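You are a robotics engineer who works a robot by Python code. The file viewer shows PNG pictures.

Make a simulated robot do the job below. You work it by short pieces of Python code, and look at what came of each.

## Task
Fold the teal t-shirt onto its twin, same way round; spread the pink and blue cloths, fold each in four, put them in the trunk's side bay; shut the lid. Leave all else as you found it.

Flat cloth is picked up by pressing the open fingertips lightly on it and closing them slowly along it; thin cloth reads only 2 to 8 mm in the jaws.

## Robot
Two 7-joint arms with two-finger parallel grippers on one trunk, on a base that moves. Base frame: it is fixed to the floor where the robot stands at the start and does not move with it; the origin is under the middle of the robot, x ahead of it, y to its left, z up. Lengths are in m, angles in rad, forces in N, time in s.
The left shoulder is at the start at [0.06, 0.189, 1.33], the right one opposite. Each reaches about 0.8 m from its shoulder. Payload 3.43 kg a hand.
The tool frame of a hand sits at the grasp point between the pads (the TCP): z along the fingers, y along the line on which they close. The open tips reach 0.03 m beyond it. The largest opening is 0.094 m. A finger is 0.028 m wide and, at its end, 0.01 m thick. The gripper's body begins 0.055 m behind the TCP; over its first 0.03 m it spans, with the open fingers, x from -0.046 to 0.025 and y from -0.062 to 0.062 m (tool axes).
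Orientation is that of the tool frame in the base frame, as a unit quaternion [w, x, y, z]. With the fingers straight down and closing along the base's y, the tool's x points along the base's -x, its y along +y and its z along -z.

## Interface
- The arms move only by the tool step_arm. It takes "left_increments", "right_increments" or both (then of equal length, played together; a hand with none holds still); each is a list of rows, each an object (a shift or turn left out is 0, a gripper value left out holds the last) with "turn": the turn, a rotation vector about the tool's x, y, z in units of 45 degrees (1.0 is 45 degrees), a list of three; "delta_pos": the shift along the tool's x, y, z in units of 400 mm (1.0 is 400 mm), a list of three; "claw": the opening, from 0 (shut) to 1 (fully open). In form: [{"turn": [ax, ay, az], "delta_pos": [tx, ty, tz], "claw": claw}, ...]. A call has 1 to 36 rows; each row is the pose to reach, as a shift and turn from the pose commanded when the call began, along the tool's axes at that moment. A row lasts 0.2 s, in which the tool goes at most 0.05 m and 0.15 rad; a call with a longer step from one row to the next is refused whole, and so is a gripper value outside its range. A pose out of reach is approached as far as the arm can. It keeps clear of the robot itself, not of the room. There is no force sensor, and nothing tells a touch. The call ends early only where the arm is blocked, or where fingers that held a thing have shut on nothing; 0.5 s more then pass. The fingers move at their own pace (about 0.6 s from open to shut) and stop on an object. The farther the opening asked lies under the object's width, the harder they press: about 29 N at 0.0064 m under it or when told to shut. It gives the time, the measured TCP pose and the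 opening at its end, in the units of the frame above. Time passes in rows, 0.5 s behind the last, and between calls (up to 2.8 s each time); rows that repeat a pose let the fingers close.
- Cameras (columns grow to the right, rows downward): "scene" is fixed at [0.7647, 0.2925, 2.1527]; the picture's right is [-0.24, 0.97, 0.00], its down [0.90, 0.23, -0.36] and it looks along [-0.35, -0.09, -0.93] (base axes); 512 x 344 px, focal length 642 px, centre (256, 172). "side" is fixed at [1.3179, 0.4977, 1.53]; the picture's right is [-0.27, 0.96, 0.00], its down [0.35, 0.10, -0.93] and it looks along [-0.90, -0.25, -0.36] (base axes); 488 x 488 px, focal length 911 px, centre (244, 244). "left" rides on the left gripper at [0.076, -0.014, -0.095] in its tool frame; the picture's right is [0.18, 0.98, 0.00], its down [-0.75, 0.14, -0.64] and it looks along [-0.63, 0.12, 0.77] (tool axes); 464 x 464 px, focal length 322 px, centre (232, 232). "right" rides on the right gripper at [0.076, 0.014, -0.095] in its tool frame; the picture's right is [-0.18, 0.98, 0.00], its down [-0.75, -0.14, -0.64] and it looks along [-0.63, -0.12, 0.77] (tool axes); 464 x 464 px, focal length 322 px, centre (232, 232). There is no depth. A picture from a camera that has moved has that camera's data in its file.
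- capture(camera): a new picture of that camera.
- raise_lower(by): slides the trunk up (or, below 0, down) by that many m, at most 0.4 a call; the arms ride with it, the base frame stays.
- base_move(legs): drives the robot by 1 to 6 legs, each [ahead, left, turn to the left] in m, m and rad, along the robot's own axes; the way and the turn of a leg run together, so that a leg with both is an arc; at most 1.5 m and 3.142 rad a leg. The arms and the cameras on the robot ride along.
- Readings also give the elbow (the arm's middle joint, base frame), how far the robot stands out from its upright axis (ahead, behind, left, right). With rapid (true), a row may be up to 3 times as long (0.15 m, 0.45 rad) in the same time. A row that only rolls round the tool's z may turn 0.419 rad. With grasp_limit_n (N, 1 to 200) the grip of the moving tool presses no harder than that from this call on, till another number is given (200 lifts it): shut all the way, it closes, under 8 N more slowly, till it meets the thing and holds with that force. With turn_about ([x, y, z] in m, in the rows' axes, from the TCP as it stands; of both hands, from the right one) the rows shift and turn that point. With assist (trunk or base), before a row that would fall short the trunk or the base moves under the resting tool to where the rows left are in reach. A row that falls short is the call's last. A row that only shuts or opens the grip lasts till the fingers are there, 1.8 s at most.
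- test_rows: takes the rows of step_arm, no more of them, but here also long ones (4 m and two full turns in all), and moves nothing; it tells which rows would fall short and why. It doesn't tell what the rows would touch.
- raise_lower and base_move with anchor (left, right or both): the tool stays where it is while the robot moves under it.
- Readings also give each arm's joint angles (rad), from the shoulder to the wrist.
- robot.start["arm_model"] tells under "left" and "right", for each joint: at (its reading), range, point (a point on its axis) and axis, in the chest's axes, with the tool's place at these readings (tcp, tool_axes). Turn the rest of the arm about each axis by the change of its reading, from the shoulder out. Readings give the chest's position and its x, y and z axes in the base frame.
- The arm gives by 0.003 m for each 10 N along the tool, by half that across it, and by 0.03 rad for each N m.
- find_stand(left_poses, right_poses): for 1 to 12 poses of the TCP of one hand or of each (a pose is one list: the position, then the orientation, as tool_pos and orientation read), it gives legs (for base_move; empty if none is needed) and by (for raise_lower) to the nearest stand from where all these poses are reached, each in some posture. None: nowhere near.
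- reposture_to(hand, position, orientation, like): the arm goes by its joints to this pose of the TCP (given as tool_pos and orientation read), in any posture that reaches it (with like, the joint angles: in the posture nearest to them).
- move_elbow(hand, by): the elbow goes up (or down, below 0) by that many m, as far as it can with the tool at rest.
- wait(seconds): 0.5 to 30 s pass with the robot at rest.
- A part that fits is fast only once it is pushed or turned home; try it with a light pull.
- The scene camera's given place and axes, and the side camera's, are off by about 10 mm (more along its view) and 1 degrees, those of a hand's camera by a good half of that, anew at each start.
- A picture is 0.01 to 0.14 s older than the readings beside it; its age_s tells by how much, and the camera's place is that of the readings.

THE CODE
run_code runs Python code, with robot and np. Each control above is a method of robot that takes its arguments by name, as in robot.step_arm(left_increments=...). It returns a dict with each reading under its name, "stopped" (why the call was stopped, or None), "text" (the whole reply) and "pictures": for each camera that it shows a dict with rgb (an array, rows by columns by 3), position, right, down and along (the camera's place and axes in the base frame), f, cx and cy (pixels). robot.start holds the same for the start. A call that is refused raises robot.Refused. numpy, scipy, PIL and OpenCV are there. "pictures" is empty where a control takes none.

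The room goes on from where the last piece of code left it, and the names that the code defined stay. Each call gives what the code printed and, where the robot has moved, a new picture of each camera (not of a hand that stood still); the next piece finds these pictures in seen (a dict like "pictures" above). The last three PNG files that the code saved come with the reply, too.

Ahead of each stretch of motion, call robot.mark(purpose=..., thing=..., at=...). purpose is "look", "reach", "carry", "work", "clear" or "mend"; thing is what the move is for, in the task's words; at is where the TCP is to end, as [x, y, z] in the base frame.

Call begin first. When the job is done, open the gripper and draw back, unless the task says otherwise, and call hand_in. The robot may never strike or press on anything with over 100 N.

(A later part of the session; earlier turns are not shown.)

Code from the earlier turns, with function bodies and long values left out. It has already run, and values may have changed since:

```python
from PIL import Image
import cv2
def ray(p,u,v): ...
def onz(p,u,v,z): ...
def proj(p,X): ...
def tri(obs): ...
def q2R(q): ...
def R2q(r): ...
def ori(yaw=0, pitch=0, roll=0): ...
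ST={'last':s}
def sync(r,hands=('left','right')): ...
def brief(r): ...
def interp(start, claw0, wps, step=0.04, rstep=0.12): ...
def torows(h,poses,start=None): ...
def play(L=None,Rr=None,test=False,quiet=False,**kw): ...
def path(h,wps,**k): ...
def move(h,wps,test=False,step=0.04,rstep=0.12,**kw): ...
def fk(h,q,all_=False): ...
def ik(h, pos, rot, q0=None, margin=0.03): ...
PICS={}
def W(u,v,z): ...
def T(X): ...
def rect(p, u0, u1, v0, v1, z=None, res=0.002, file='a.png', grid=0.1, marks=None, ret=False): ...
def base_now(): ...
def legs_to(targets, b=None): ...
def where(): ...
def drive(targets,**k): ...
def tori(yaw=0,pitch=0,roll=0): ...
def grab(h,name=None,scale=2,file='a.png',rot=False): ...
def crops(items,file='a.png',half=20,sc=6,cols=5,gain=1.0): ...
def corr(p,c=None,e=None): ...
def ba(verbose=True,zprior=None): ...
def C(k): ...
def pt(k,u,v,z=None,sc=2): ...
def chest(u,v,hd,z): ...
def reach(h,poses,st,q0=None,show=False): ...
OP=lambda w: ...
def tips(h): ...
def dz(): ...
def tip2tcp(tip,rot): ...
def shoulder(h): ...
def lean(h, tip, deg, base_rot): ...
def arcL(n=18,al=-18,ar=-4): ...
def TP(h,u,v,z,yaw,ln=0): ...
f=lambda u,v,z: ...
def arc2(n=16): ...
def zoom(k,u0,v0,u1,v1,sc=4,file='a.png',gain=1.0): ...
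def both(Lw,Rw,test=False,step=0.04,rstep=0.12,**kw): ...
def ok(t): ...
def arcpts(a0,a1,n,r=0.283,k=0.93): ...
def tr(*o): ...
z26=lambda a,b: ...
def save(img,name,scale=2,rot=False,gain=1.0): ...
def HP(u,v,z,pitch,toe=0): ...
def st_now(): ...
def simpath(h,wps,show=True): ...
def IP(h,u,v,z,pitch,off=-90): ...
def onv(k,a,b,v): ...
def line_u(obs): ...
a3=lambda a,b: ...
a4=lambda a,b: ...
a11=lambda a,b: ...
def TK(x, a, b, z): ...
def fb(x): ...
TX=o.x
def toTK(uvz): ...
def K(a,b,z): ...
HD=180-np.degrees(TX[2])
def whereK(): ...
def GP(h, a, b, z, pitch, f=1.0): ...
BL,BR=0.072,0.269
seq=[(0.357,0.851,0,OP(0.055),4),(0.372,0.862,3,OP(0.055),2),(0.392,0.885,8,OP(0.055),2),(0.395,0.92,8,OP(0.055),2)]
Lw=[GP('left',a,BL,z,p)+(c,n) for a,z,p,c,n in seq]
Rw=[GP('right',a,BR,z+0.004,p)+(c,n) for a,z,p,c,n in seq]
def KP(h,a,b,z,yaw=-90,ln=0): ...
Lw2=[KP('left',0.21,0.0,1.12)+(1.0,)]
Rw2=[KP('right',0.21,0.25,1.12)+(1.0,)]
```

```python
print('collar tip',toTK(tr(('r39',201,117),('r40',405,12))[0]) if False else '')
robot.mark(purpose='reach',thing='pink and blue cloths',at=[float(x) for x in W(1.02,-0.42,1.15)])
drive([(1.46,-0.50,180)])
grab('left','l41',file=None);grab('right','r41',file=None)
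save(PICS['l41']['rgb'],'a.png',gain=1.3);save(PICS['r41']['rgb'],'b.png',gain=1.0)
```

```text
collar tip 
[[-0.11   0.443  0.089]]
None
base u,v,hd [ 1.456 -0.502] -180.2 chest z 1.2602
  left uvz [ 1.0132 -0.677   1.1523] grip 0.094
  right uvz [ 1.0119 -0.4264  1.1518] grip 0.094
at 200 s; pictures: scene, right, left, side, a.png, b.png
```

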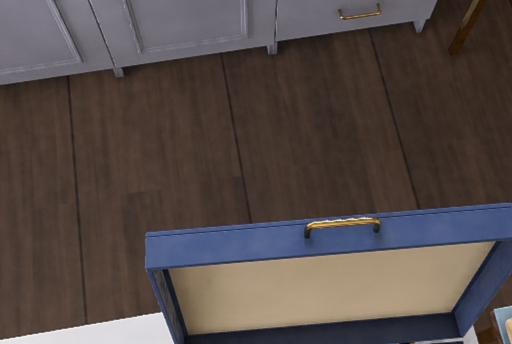

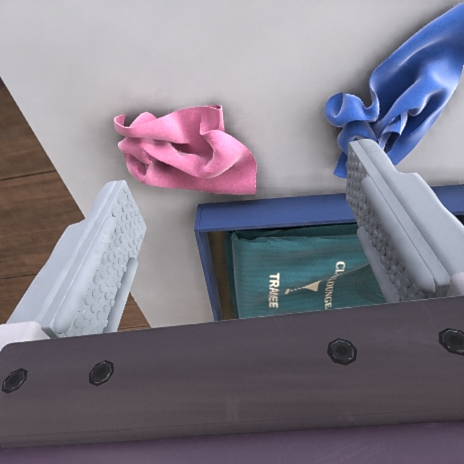

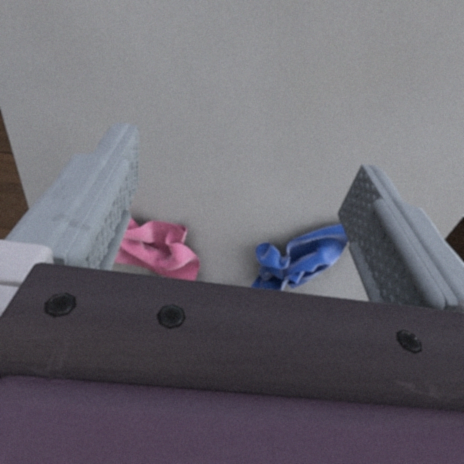

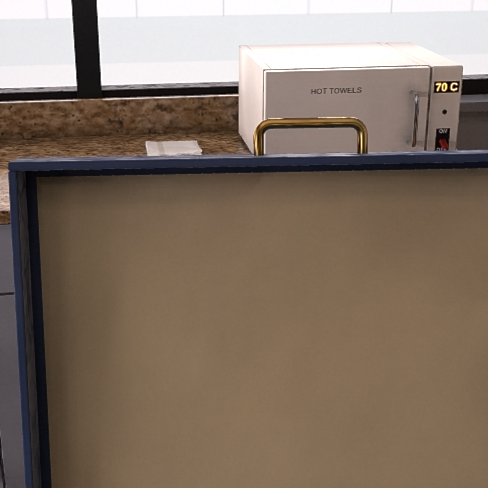

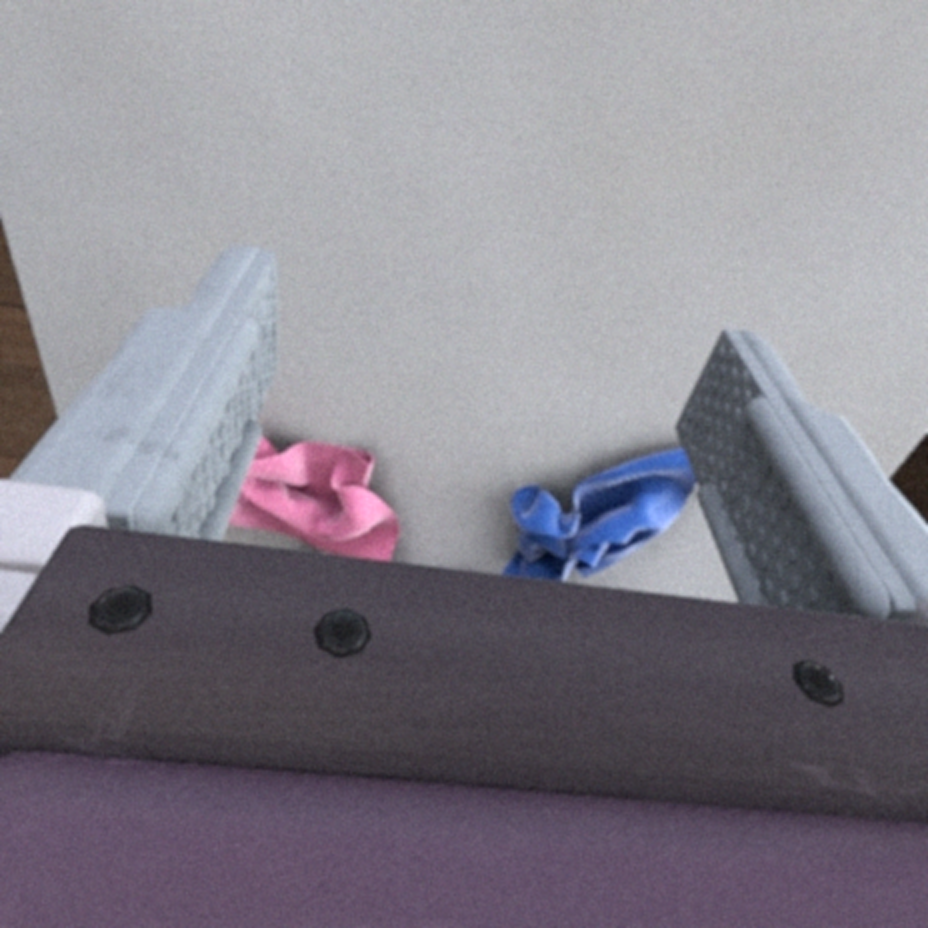

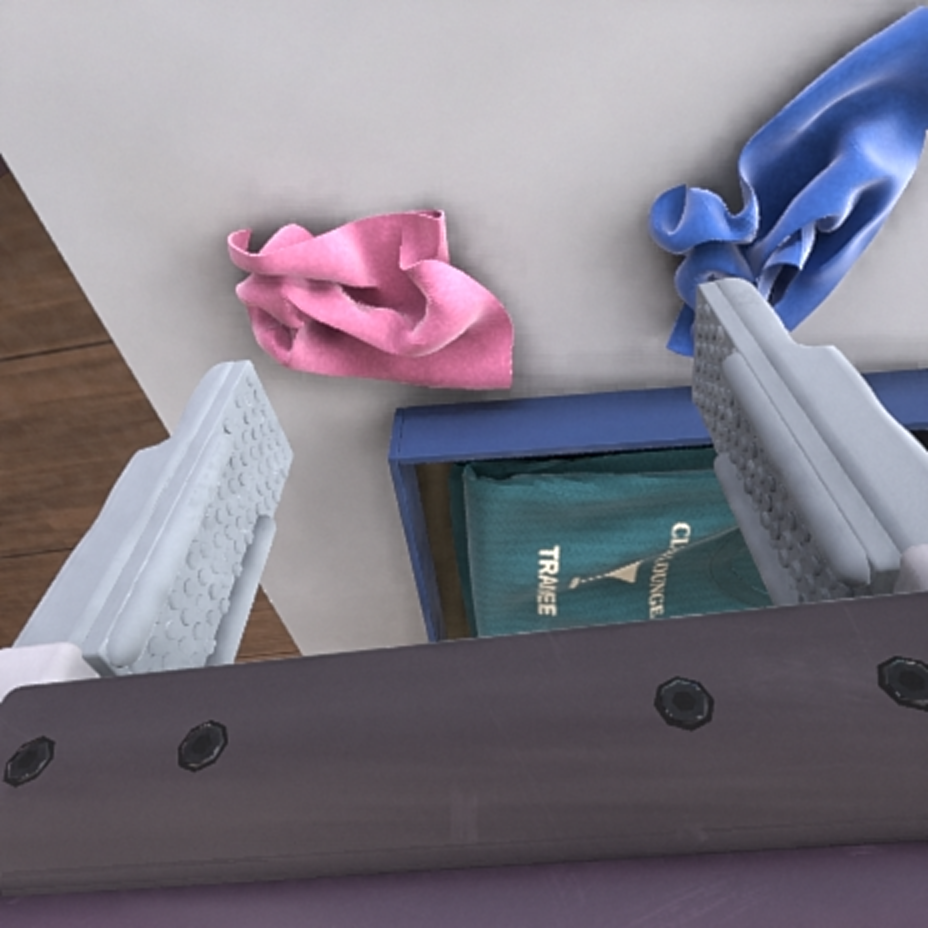

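```python
def zoomat(k,uvz,half=0.13,size=600,gain=1.0):
    c=C(k);X=W(*uvz);p=proj(c,X)[0];d=(X-c['position'])@c['along'];h=half*c['f']/d;sc=size/(2*h)
    M=np.array([[sc,0,-(p[0]-h)*sc+(sc-1)/2],[0,sc,-(p[1]-h)*sc+(sc-1)/2]])
    im=np.clip(cv2.warpAffine(np.ascontiguousarray(c['rgb']),M,(size,size),flags=cv2.INTER_CUBIC)*gain,0,255).astype(np.uint8)
    cv2.putText(im,k,(5,20),0,0.7,(255,255,0),2)
    ZM[k]=(p[0]-h,p[1]-h,sc);return im
ZM={}
def zp(k,a,b,size=600): x0,y0,sc=ZM[k];return (k,x0+(a%size)/sc,y0+(b%size)/sc)
def sheet(ks,uvz,file='a.png',cols=2,half=0.12,gain=None):
    t=[zoomat(k,uvz,half,600,(1.25 if k[0]=='l' else 1.0) if gain is None else gain) for k in ks]
    while len(t)%cols:t.append(t[0]*0)
    Image.fromarray(np.vstack([np.hstack(t[i:i+cols]) for i in range(0,len(t),cols)])).save(file)
sheet(['r11','r41','r13','l4'],(1.11,-0.29,0.815))
sheet(['r41','l2','o1','r0'],(0.82,-0.32,0.815),file='b.png',half=0.13)
```

```text
at 200 s; pictures: a.png, b.png
```

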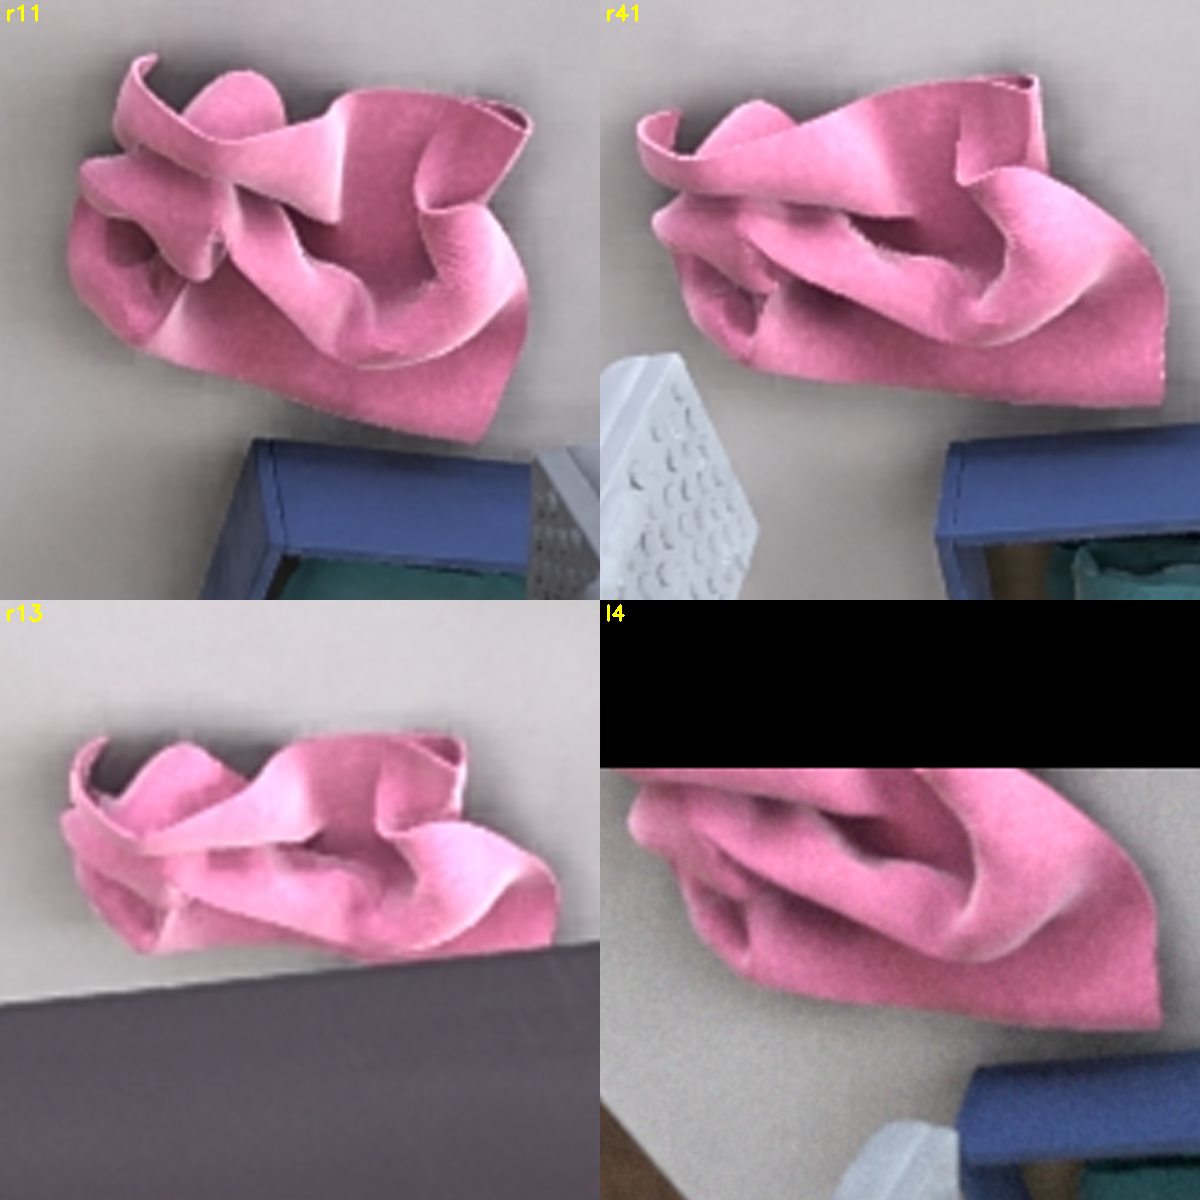

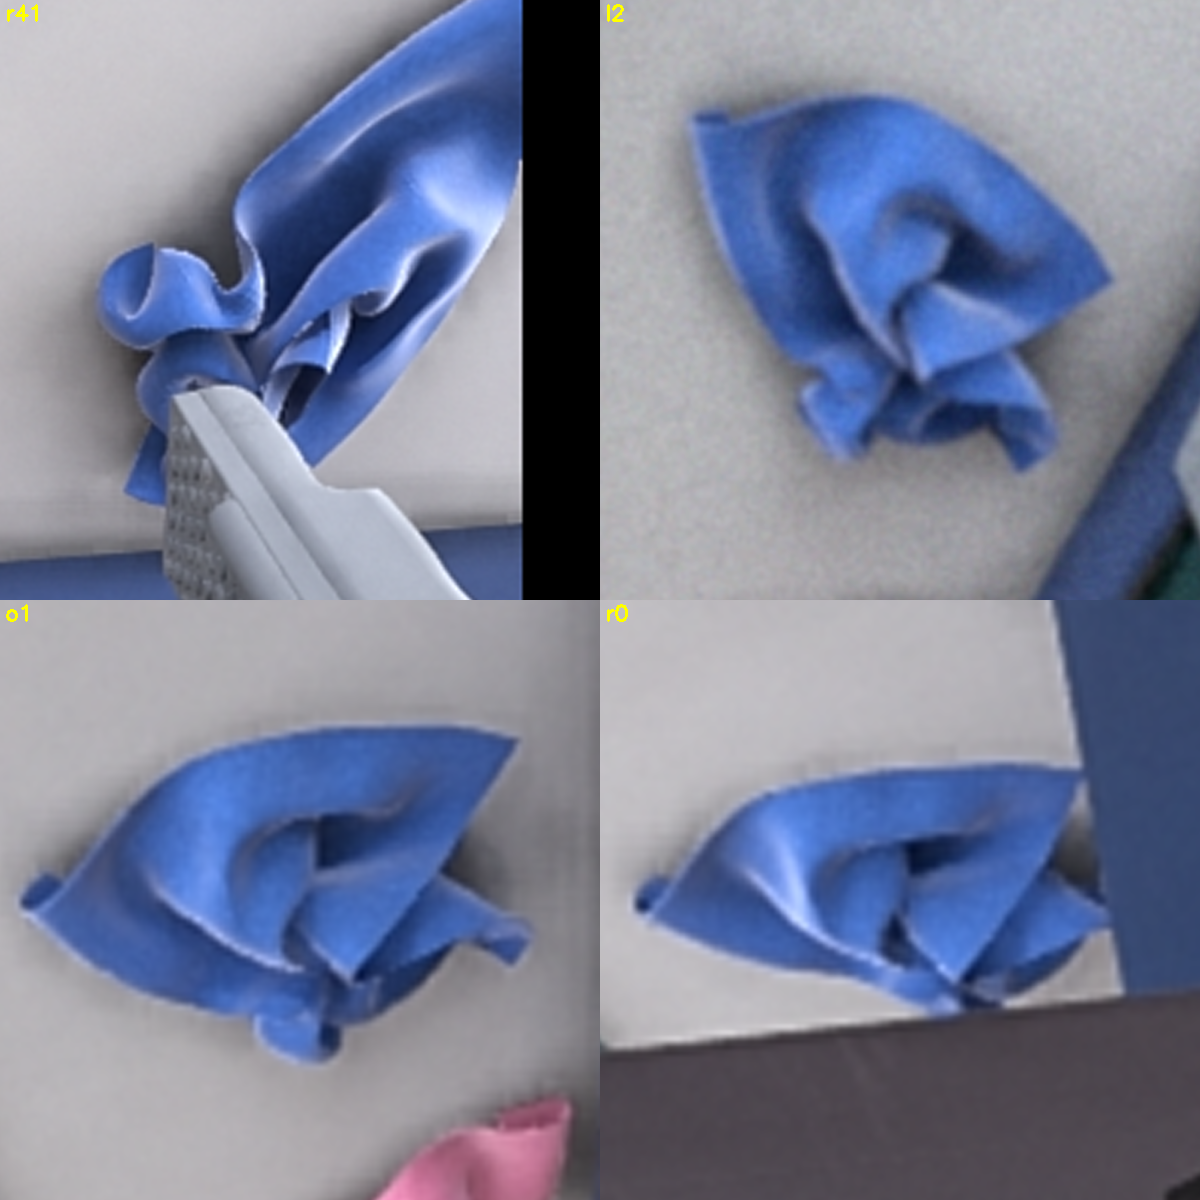

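```python
P1=pt('r41',511,388,0.802);print(P1,pt('r11',667,277,0.802),pt('r41',400,385,0.802),pt('r41',513,330,0.802))
robot.mark(purpose='reach',thing='pink cloth, free corner',at=[float(x) for x in W(1.035,-0.235,0.83)])
sync(ST['last'])
Rw=[TP('right',1.03,-0.25,0.93,78)+(OP(0.045),),TP('right',1.034,-0.238,0.85,76)+(OP(0.036),)]
if ok(move('right',Rw,test=True)):
    move('right',Rw,quiet=True);dz();grab('right','r42',file=None)
    rect(C('r42'),0.95,1.15,-0.33,-0.15,z=0.802,res=0.0003,grid=0.02,marks=tips('right'),file='a.png')
```

```text
[ 1.014 -0.214  0.802] [ 1.004 -0.211  0.802] [ 1.102 -0.232  0.802] [ 1.005 -0.266  0.802]
every row is in reach
give (measured-commanded) uvz mm: {'left': [-0.5, 1.6, 0.1], 'right': [-2.3, 0.5, -1.7]} z 1.1524 0.8783 grip 0.094 0.036
at 203 s; pictures: scene, right, side, a.png
```

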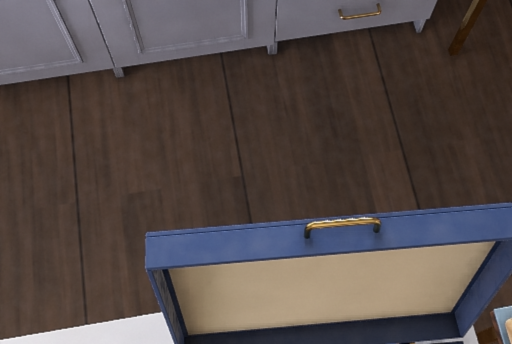

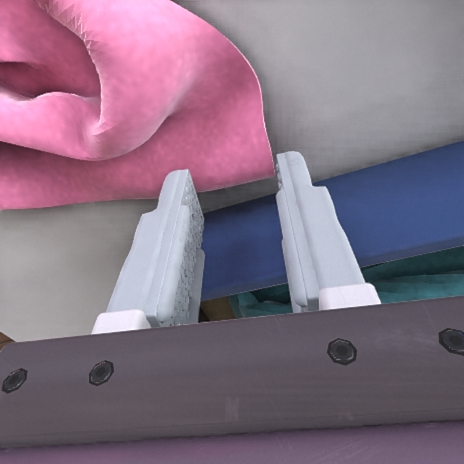

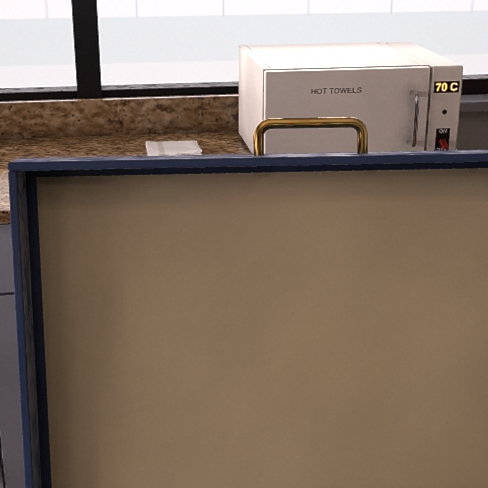

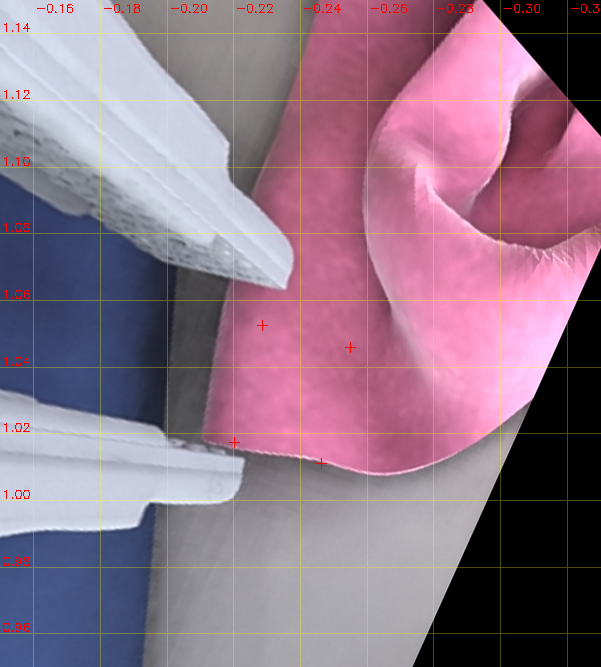

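```python
def axis(yaw): a=np.radians(yaw-90);return np.array([np.cos(a),np.sin(a)])   # closing line in u,v (the tool's -y)
sync(ST['last'])
c=np.array([1.0395,-0.236]);ax=axis(77)
move('right',[TP('right',*c,0.812,77)+(None,2),TP('right',*c,0.799,77)+(None,2)],quiet=True);dz()
g=ST['last']['right_tool_pos'][2]-0.829
if g>0.0008:
    z=ST['last']['right_tool_pos'][2]-0.03-0.0017
    move('right',[TP('right',*(c+ax*0.008),z,77)+(0.0,7),(None,None,0.0,2)],quiet=True);dz()
```

```text
give (measured-commanded) uvz mm: {'left': [0.3, -0.6, -0.2], 'right': [1.3, 0.1, 3.5]} z 1.1522 0.8325 grip 0.094 0.0356
give (measured-commanded) uvz mm: {'left': [0.3, -0.3, 0.1], 'right': [-1.0, 0.2, 2.1]} z 1.1525 0.8329 grip 0.094 0.0024
at 206 s; pictures: scene, right, side
```

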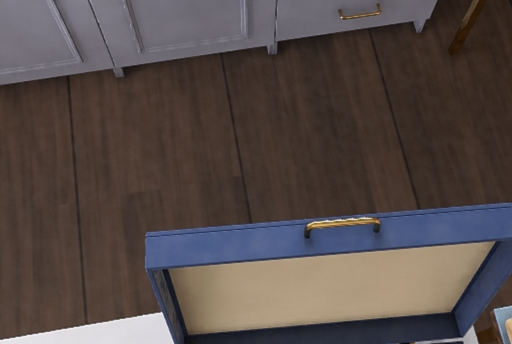

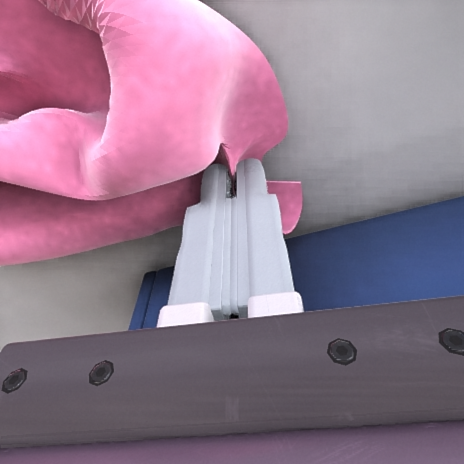

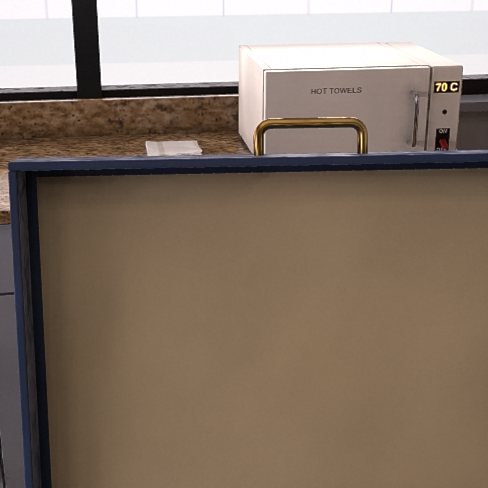

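```python
def PO(u,v,z,yaw,pitch=0,roll=0):
    rot=tori(yaw,pitch,roll);return tip2tcp(W(u,v,z),rot),rot
robot.mark(purpose='work',thing='pink cloth: lift by a corner to open it',at=[float(x) for x in W(1.05,-0.38,1.25)])
Lw=[PO(1.03,-0.68,1.09,90,25)+(1.0,),PO(1.05,-0.65,1.03,90,60)+(1.0,)]
Rw=[PO(1.055,-0.27,0.97,80)+(0.0,),PO(1.06,-0.38,1.21,88)+(0.0,)]
if ok(both(Lw,Rw,test=True)):
    both(Lw,Rw);dz();grab('left','l43',file=None);grab('right','r43',file='b.png');save(PICS['l43']['rgb'],'a.png',rot=True,gain=1.2)
```

```text
left hand would fall short: row 10, 11, 12 (row 10: joint 6 at its end (1 is at the shoulder); short by 0.011 m and 0.105 rad; another posture of the arm reaches the last pose; with assist the robot looks for a place from which the rows are in reach)
right hand would fall short: row 12 (row 12: joint 6 at its end (1 is at the shoulder); short by 0.006 m and 0.0 rad; the last pose is in reach with the trunk moved by 0.05 m; with assist the robot looks for a place from which the rows are in reach)
at 206 s; pictures: scene, side
```

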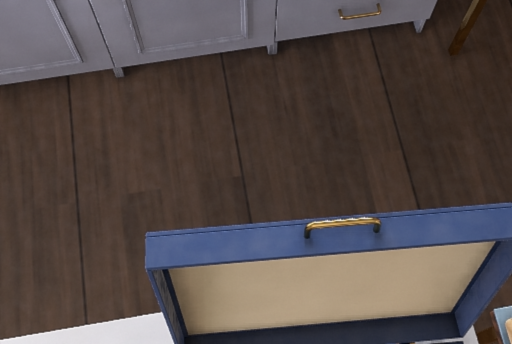

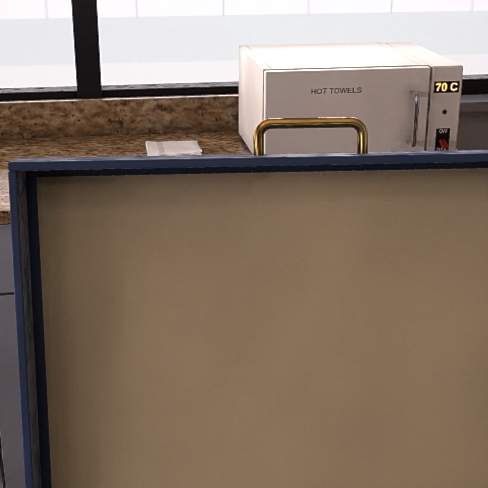

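```python
Lw=[IP('left',0.96,-0.69,1.04,25)+(1.0,),IP('left',0.90,-0.69,1.0,58)+(1.0,),PO(1.03,-0.67,1.0,103,68)+(1.0,)]
Rw=[PO(1.055,-0.26,0.93,80)+(0.0,),PO(1.06,-0.33,1.08,84)+(0.0,),TP('right',1.06,-0.39,1.20,88,8)+(0.0,)]
if ok(both(Lw,Rw,test=True)):
    both(Lw,Rw);dz();grab('left','l43',file=None);grab('right','r43',file='b.png');save(PICS['l43']['rgb'],'a.png',gain=1.2)
```

```text
every row is in reach
t 211.3 stopped None base [1.5342, 0.1365, -2.724] chest z 1.2601
  left [1.2312, -0.2142, 1.0114] [-0.25, 0.742, -0.37, -0.5] grip 0.094 q [0.559, 0.981, 0.363, 1.639, -1.953, -1.243, 0.157] cmd [ 1.2306 -0.2132  1.0112]
  right [1.1313, 0.0793, 1.2301] [0.067, 0.826, -0.559, -0.023] grip 0.0024 q [-0.239, -0.035, 0.311, 1.913, -0.002, 0.81, 1.845] cmd [1.1302 0.0794 1.2297]
give (measured-commanded) uvz mm: {'left': [0.2, -1.2, 0.2], 'right': [1.0, -0.5, 0.4]} z 1.0114 1.2301 grip 0.094 0.0024
at 211 s; pictures: scene, right, left, side, b.png, a.png
```

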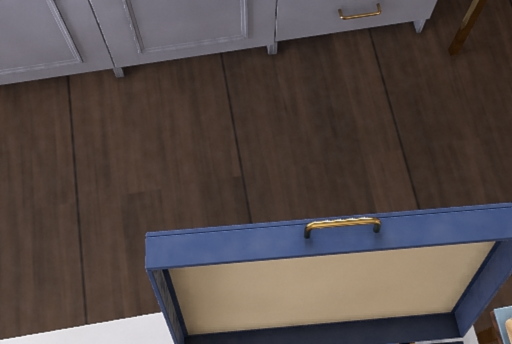

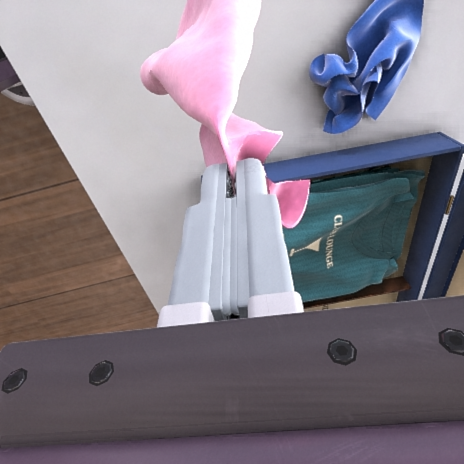

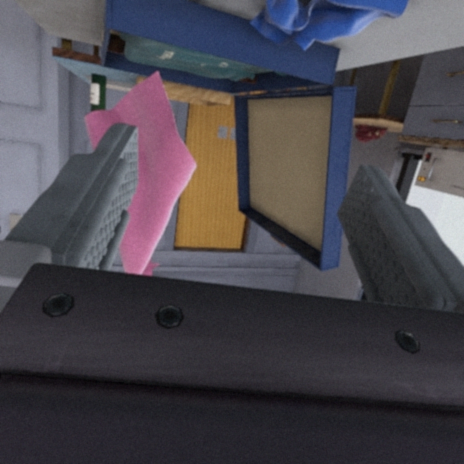

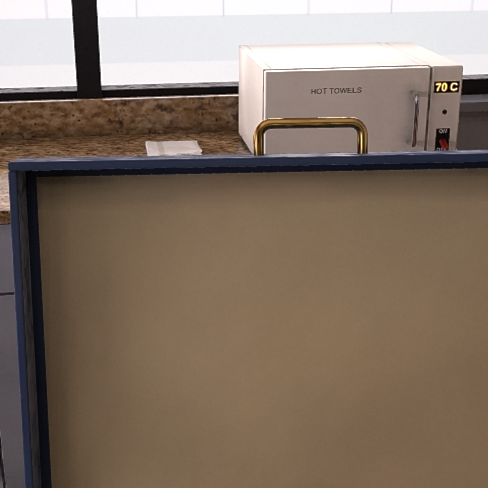

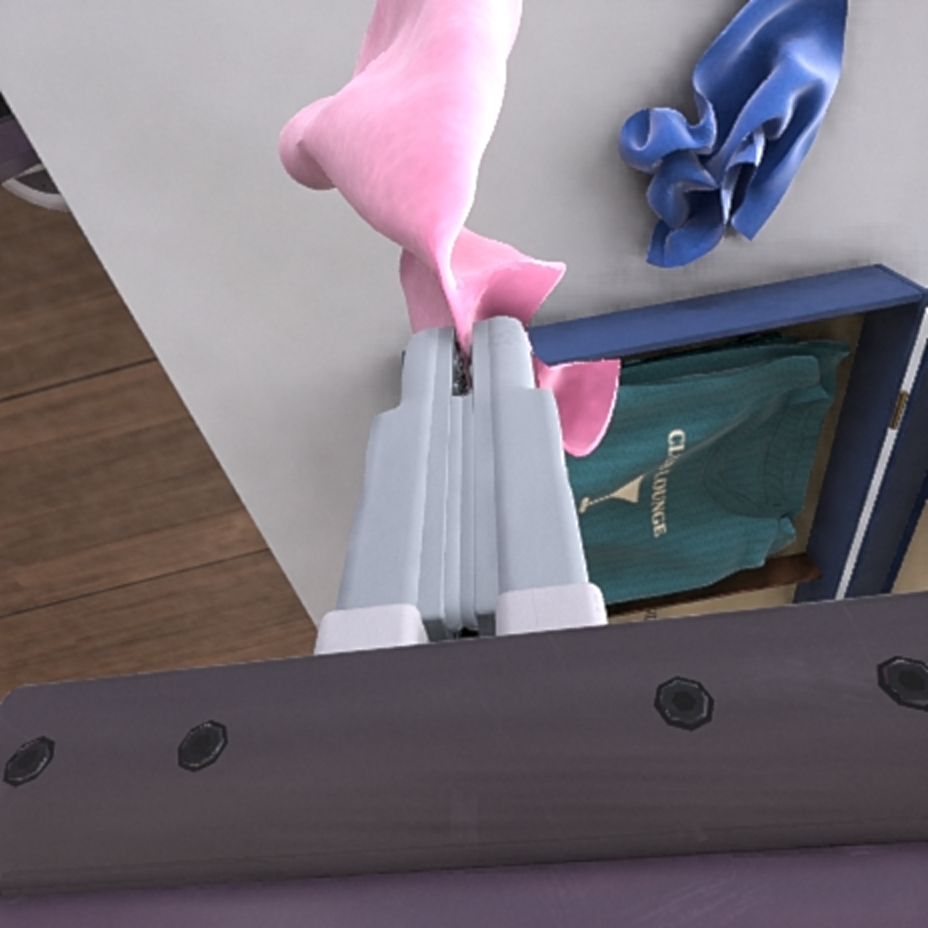

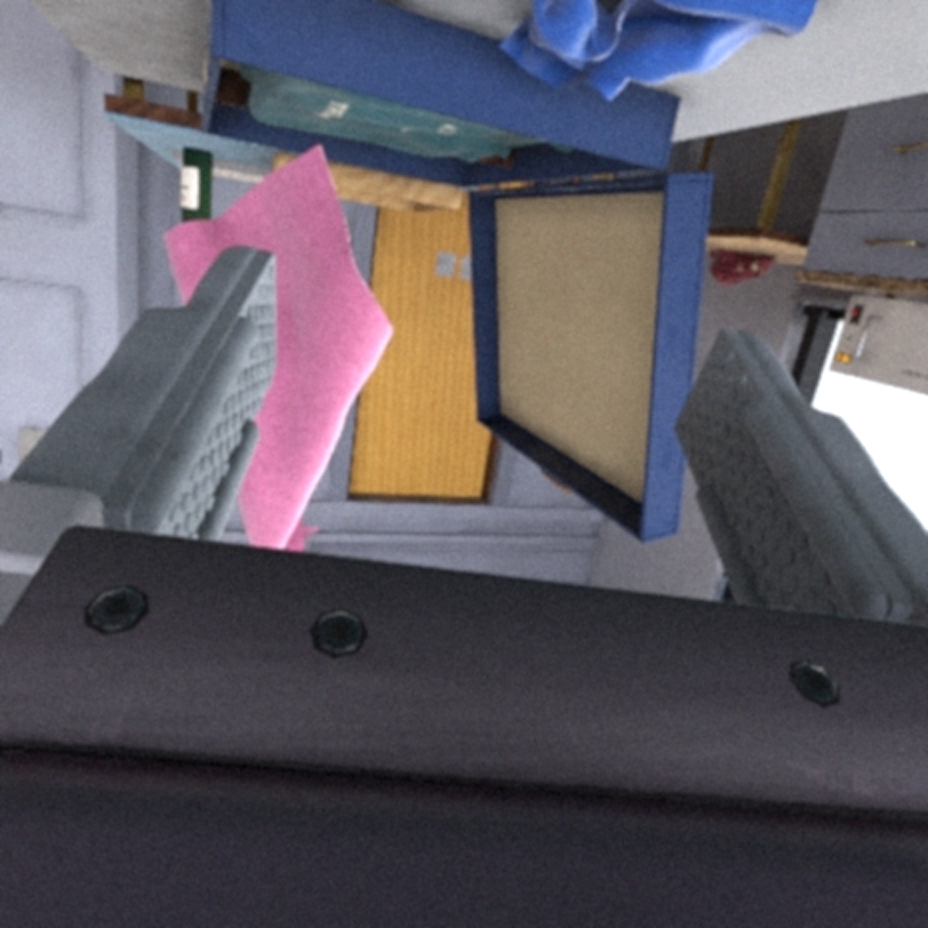

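```python
for n,(a,b) in dict(bottom=(320,146),left=(165,235),right=(392,328),kink=(352,255)).items():
    print(n,tr(('l43',a/2,b/2),('r43',565/2,265/2)))
def upright(k,file,gain=1.2,sc=2.4,box=None):
    im=PICS[k]['rgb'];
    if box: im=im[box[1]:box[3],box[0]:box[2]]
    save(im,file,sc,True,gain)
upright('l43','a.png',1.3,4,(50,40,240,290))
def epi(k1,a,b,k2,zs):
    for z in zs:
        X=onz(C(k1),a/2,b/2,z);print(z,T(X).round(3),(proj(C(k2),X)[0]*2).round(0))
print('left corner');epi('l43',165,235,'r43',[0.93,0.95,0.96,0.97,0.98])
print('right corner');epi('l43',392,328,'r43',[0.98,0.99,1.0,1.01,1.02])
print('bottom');epi('l43',320,146,'r43',[0.90,0.905,0.91,0.92])
print('r43 corner');epi('r43',565,265,'l43',[0.9,0.95,1.0,1.05])
```

```text
bottom (array([ 1.0162, -0.3033,  0.9337]), array([0.0328, 0.0328]))
left (array([ 1.0706, -0.3512,  1.0178]), array([0.0701, 0.0701]))
right (array([ 0.997 , -0.3463,  1.0391]), array([0.0069, 0.0069]))
kink (array([ 1.0086, -0.3274,  0.9974]), array([0.0129, 0.0129]))
left corner
0.93 [ 0.938 -1.939  0.93 ] [ 758. 2062.]
0.95 [ 0.994 -1.495  0.95 ] [ 896. 2580.]
0.96 [ 1.023 -1.273  0.96 ] [1101. 3354.]
0.97 [ 1.051 -1.05   0.97 ] [2113. 7157.]
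0.98 [ 1.079 -0.828  0.98 ] [-1011. -4587.]
right corner
0.98 [ 1.083 -0.815  0.98 ] [ -851. -3910.]
0.99 [ 1.067 -0.737  0.99 ] [ -183. -1986.]
1.0 [ 1.052 -0.659  1.   ] [  135. -1068.]
1.01 [ 1.036 -0.581  1.01 ] [ 321. -531.]
1.02 [ 1.021 -0.503  1.02 ] [ 444. -179.]
bottom
0.9 [ 1.031 -0.036  0.9  ] [543. 542.]
0.905 [ 1.034 -0.083  0.905] [532. 509.]
0.91 [ 1.037 -0.131  0.91 ] [521. 471.]
0.92 [ 1.043 -0.227  0.92 ] [492. 381.]
r43 corner
0.9 [ 0.976 -0.289  0.9  ] [422. 128.]
0.95 [ 0.986 -0.309  0.95 ] [405. 197.]
1.0 [ 0.996 -0.329  1.   ] [387. 268.]
1.05 [ 1.006 -0.35   1.05 ] [369. 340.]
at 211 s; pictures: a.png
```

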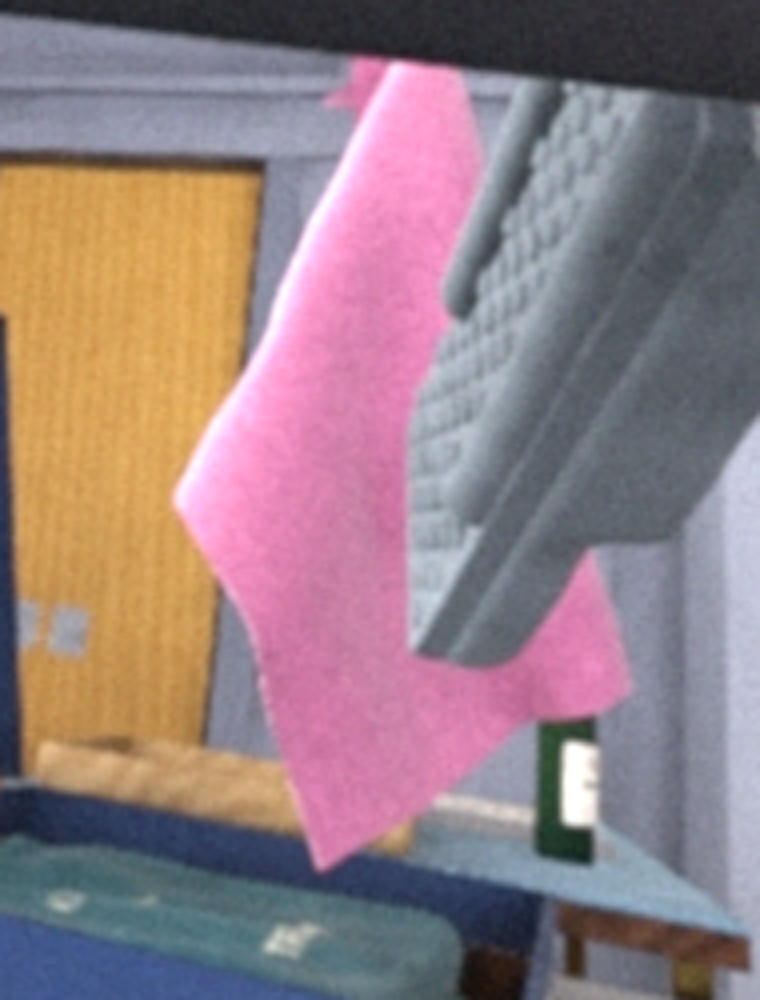

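```python
robot.mark(purpose='reach',thing='pink cloth, second corner',at=[float(x) for x in W(1.02,-0.51,1.03)])
Lw=[PO(0.99,-0.60,1.04,92,78)+(OP(0.07),)]
if ok(move('left',Lw,test=True)):
    move('left',Lw,quiet=True);dz();grab('left','l44',file=None);grab('right','r44',file=None);save(PICS['l44']['rgb'],'a.png',gain=1.3)
```

```text
every row is in reach
give (measured-commanded) uvz mm: {'left': [-1.4, -0.0, -0.6], 'right': [0.8, -0.1, 0.3]} z 1.0456 1.23 grip 0.07 0.0024
at 213 s; pictures: scene, left, side, a.png
```

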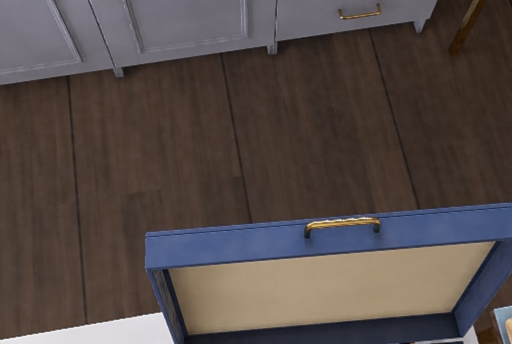

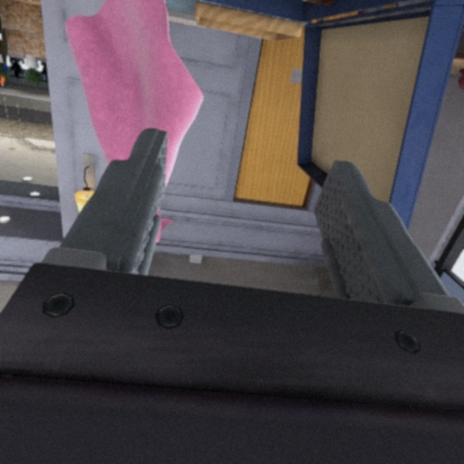

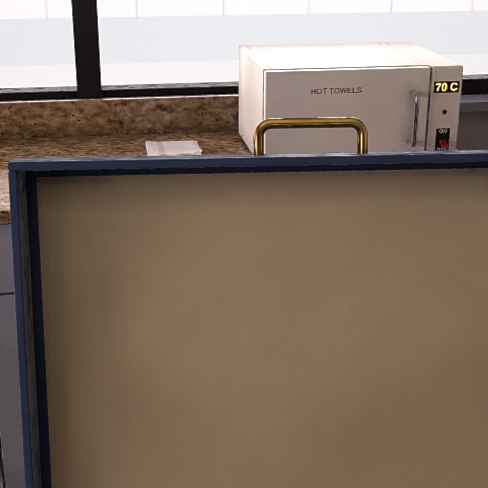

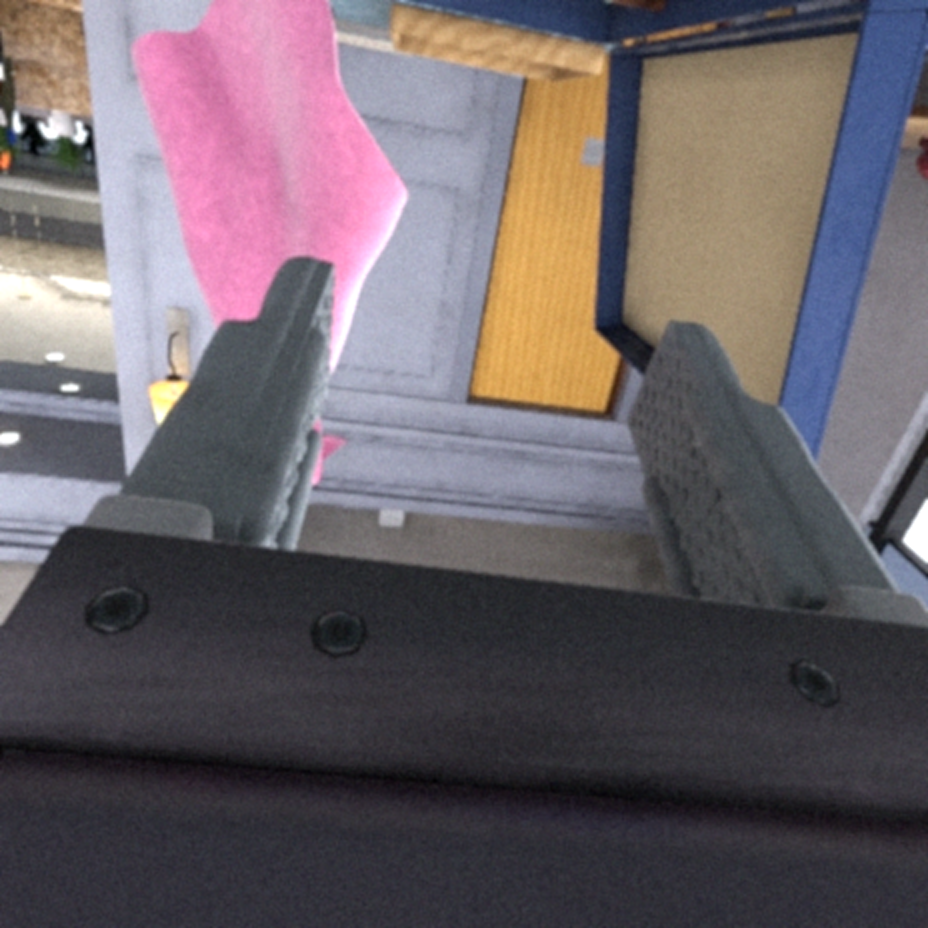

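```python
print('P2',tr(('l43',196.3,164.5),('l44',203.5,97.5)))
print('left roll',tr(('l43',82.5,117.5),('l44',66.5,22)))
print('kink',tr(('l43',176,127.5),('l44',170,43)))
print('P1 tip',tr(('l43',159,265),('l44',173,221)),tr(('l43',159,265),('l44',173,221),('r44',310,180)))
def curve3d(kA,ptsA,kB,polyB):
    # for each pixel in A, the depth at which it falls on the polyline in B
    polyB=np.array(polyB,float)/2;out=[]
    from scipy.interpolate import interp1d
    dense=np.concatenate([np.linspace(polyB[i],polyB[i+1],60) for i in range(len(polyB)-1)])
    for a,b in ptsA:
        o,d=ray(C(kA),a/2,b/2);ts=np.linspace(0.1,0.7,601);X=o+ts[:,None]*d;q=proj(C(kB),X)
        D=np.linalg.norm(q[:,None]-dense[None],axis=2).min(1);i=D.argmin();out.append((T(X[i]).round(3).tolist(),round(D[i],1)))
    return out
print(curve3d('l43',[(372,375),(352,405),(330,455),(305,510)],'l44',[(407,195),(385,245),(362,290),(345,345),(332,372),(318,430)]))
print(curve3d('l43',[(378,303),(362,278),(352,255),(340,205),(328,168)],'l44',[(407,195),(385,155),(355,112),(342,85),(335,40),(330,0),(326,-40)]))
print(np.mean(tips('right'),0).round(3))
```

```text
P2 (array([ 1.0128, -0.4632,  1.0258]), array([0.0003, 0.0003]))
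left roll (array([ 1.1298, -0.4217,  0.9959]), array([0.0024, 0.0024]))
kink (array([ 1.0403, -0.4768,  0.9923]), array([0.0013, 0.0013]))
P1 tip (array([ 1.0307, -0.3777,  1.1853]), array([0.0011, 0.0011])) (array([ 1.0281, -0.3769,  1.1863]), array([0.0023, 0.0034, 0.0054]))
[([1.021, -0.465, 1.051], np.float64(0.2)), ([1.028, -0.451, 1.073], np.float64(0.1)), ([1.036, -0.44, 1.107], np.float64(0.0)), ([1.044, -0.414, 1.155], np.float64(0.1))]
[([1.023, -0.469, 1.013], np.float64(0.2)), ([1.034, -0.477, 1.001], np.float64(0.2)), ([1.04, -0.478, 0.991], np.float64(0.1)), ([1.047, -0.465, 0.969], np.float64(0.2)), ([1.052, -0.436, 0.951], np.float64(4.2))]
[ 1.061 -0.39   1.2  ]
at 213 s; pictures: none, as the robot has not moved
```

```python
def enh(k,box,sc,file,rot=True,lo=70,hi=255):
    ims=[robot.capture(camera=k)['pictures'][k]['rgb'].astype(float) for _ in range(4)]
    im=np.mean(ims,0)[box[1]:box[3],box[0]:box[2]]
    g=np.clip((im-lo)/(hi-lo)*255,0,255);save(g,file,sc,rot)
enh('left',(50,0,230,250),4.2,'a.png')
enh('right',(120,0,330,240),4.2,'b.png',rot=False,lo=100)
```

```text
at 215 s; pictures: a.png, b.png
```

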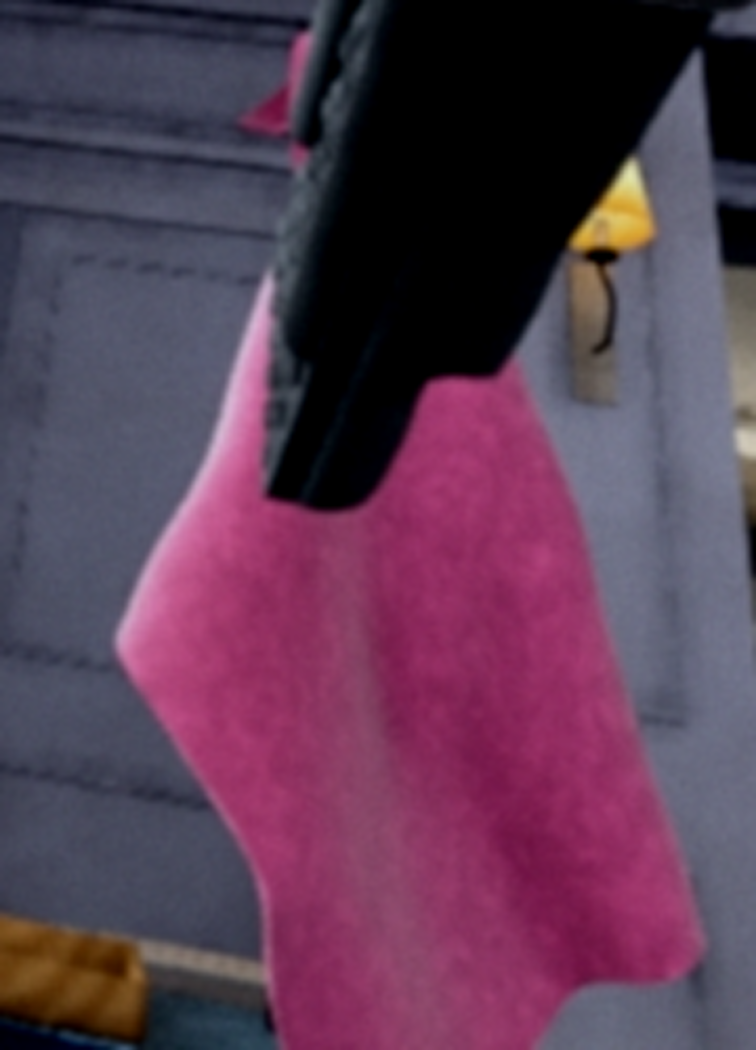

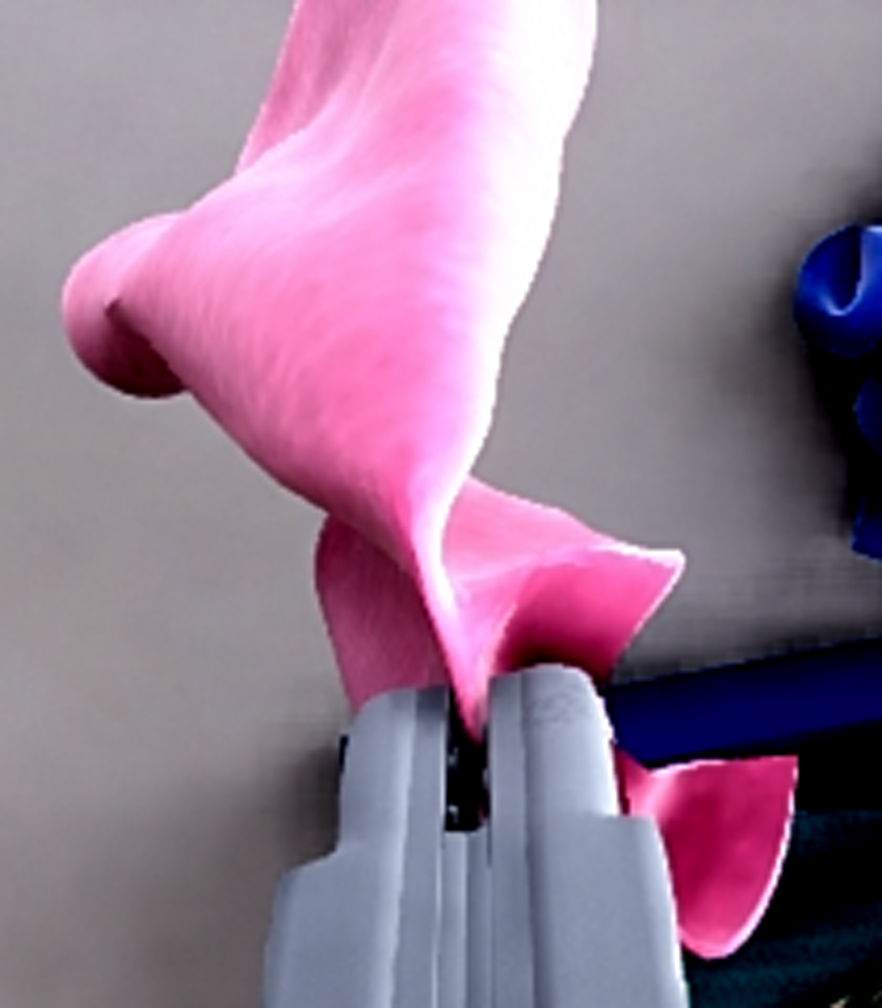

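```python
robot.mark(purpose='work',thing='pink cloth: turn a second corner toward the left hand',at=[float(x) for x in W(1.06,-0.39,1.23)])
Lw=[PO(1.045,-0.61,1.02,92,72)+(1.0,)];Rw=[TP('right',1.06,-0.39,1.20,88+115,8)+(0.0,)]
if ok(both(Lw,Rw,test=True)):
    both(Lw,Rw,quiet=True);dz();grab('left','l45',file=None);grab('right','r45',file='b.png');save(PICS['l45']['rgb'],'a.png',gain=1.2,rot=True)
```

```text
every row is in reach
give (measured-commanded) uvz mm: {'left': [-1.3, 0.5, -1.6], 'right': [1.1, -0.6, 0.1]} z 1.0277 1.2298 grip 0.094 0.0024
at 219 s; pictures: scene, right, left, side, b.png, a.png
```

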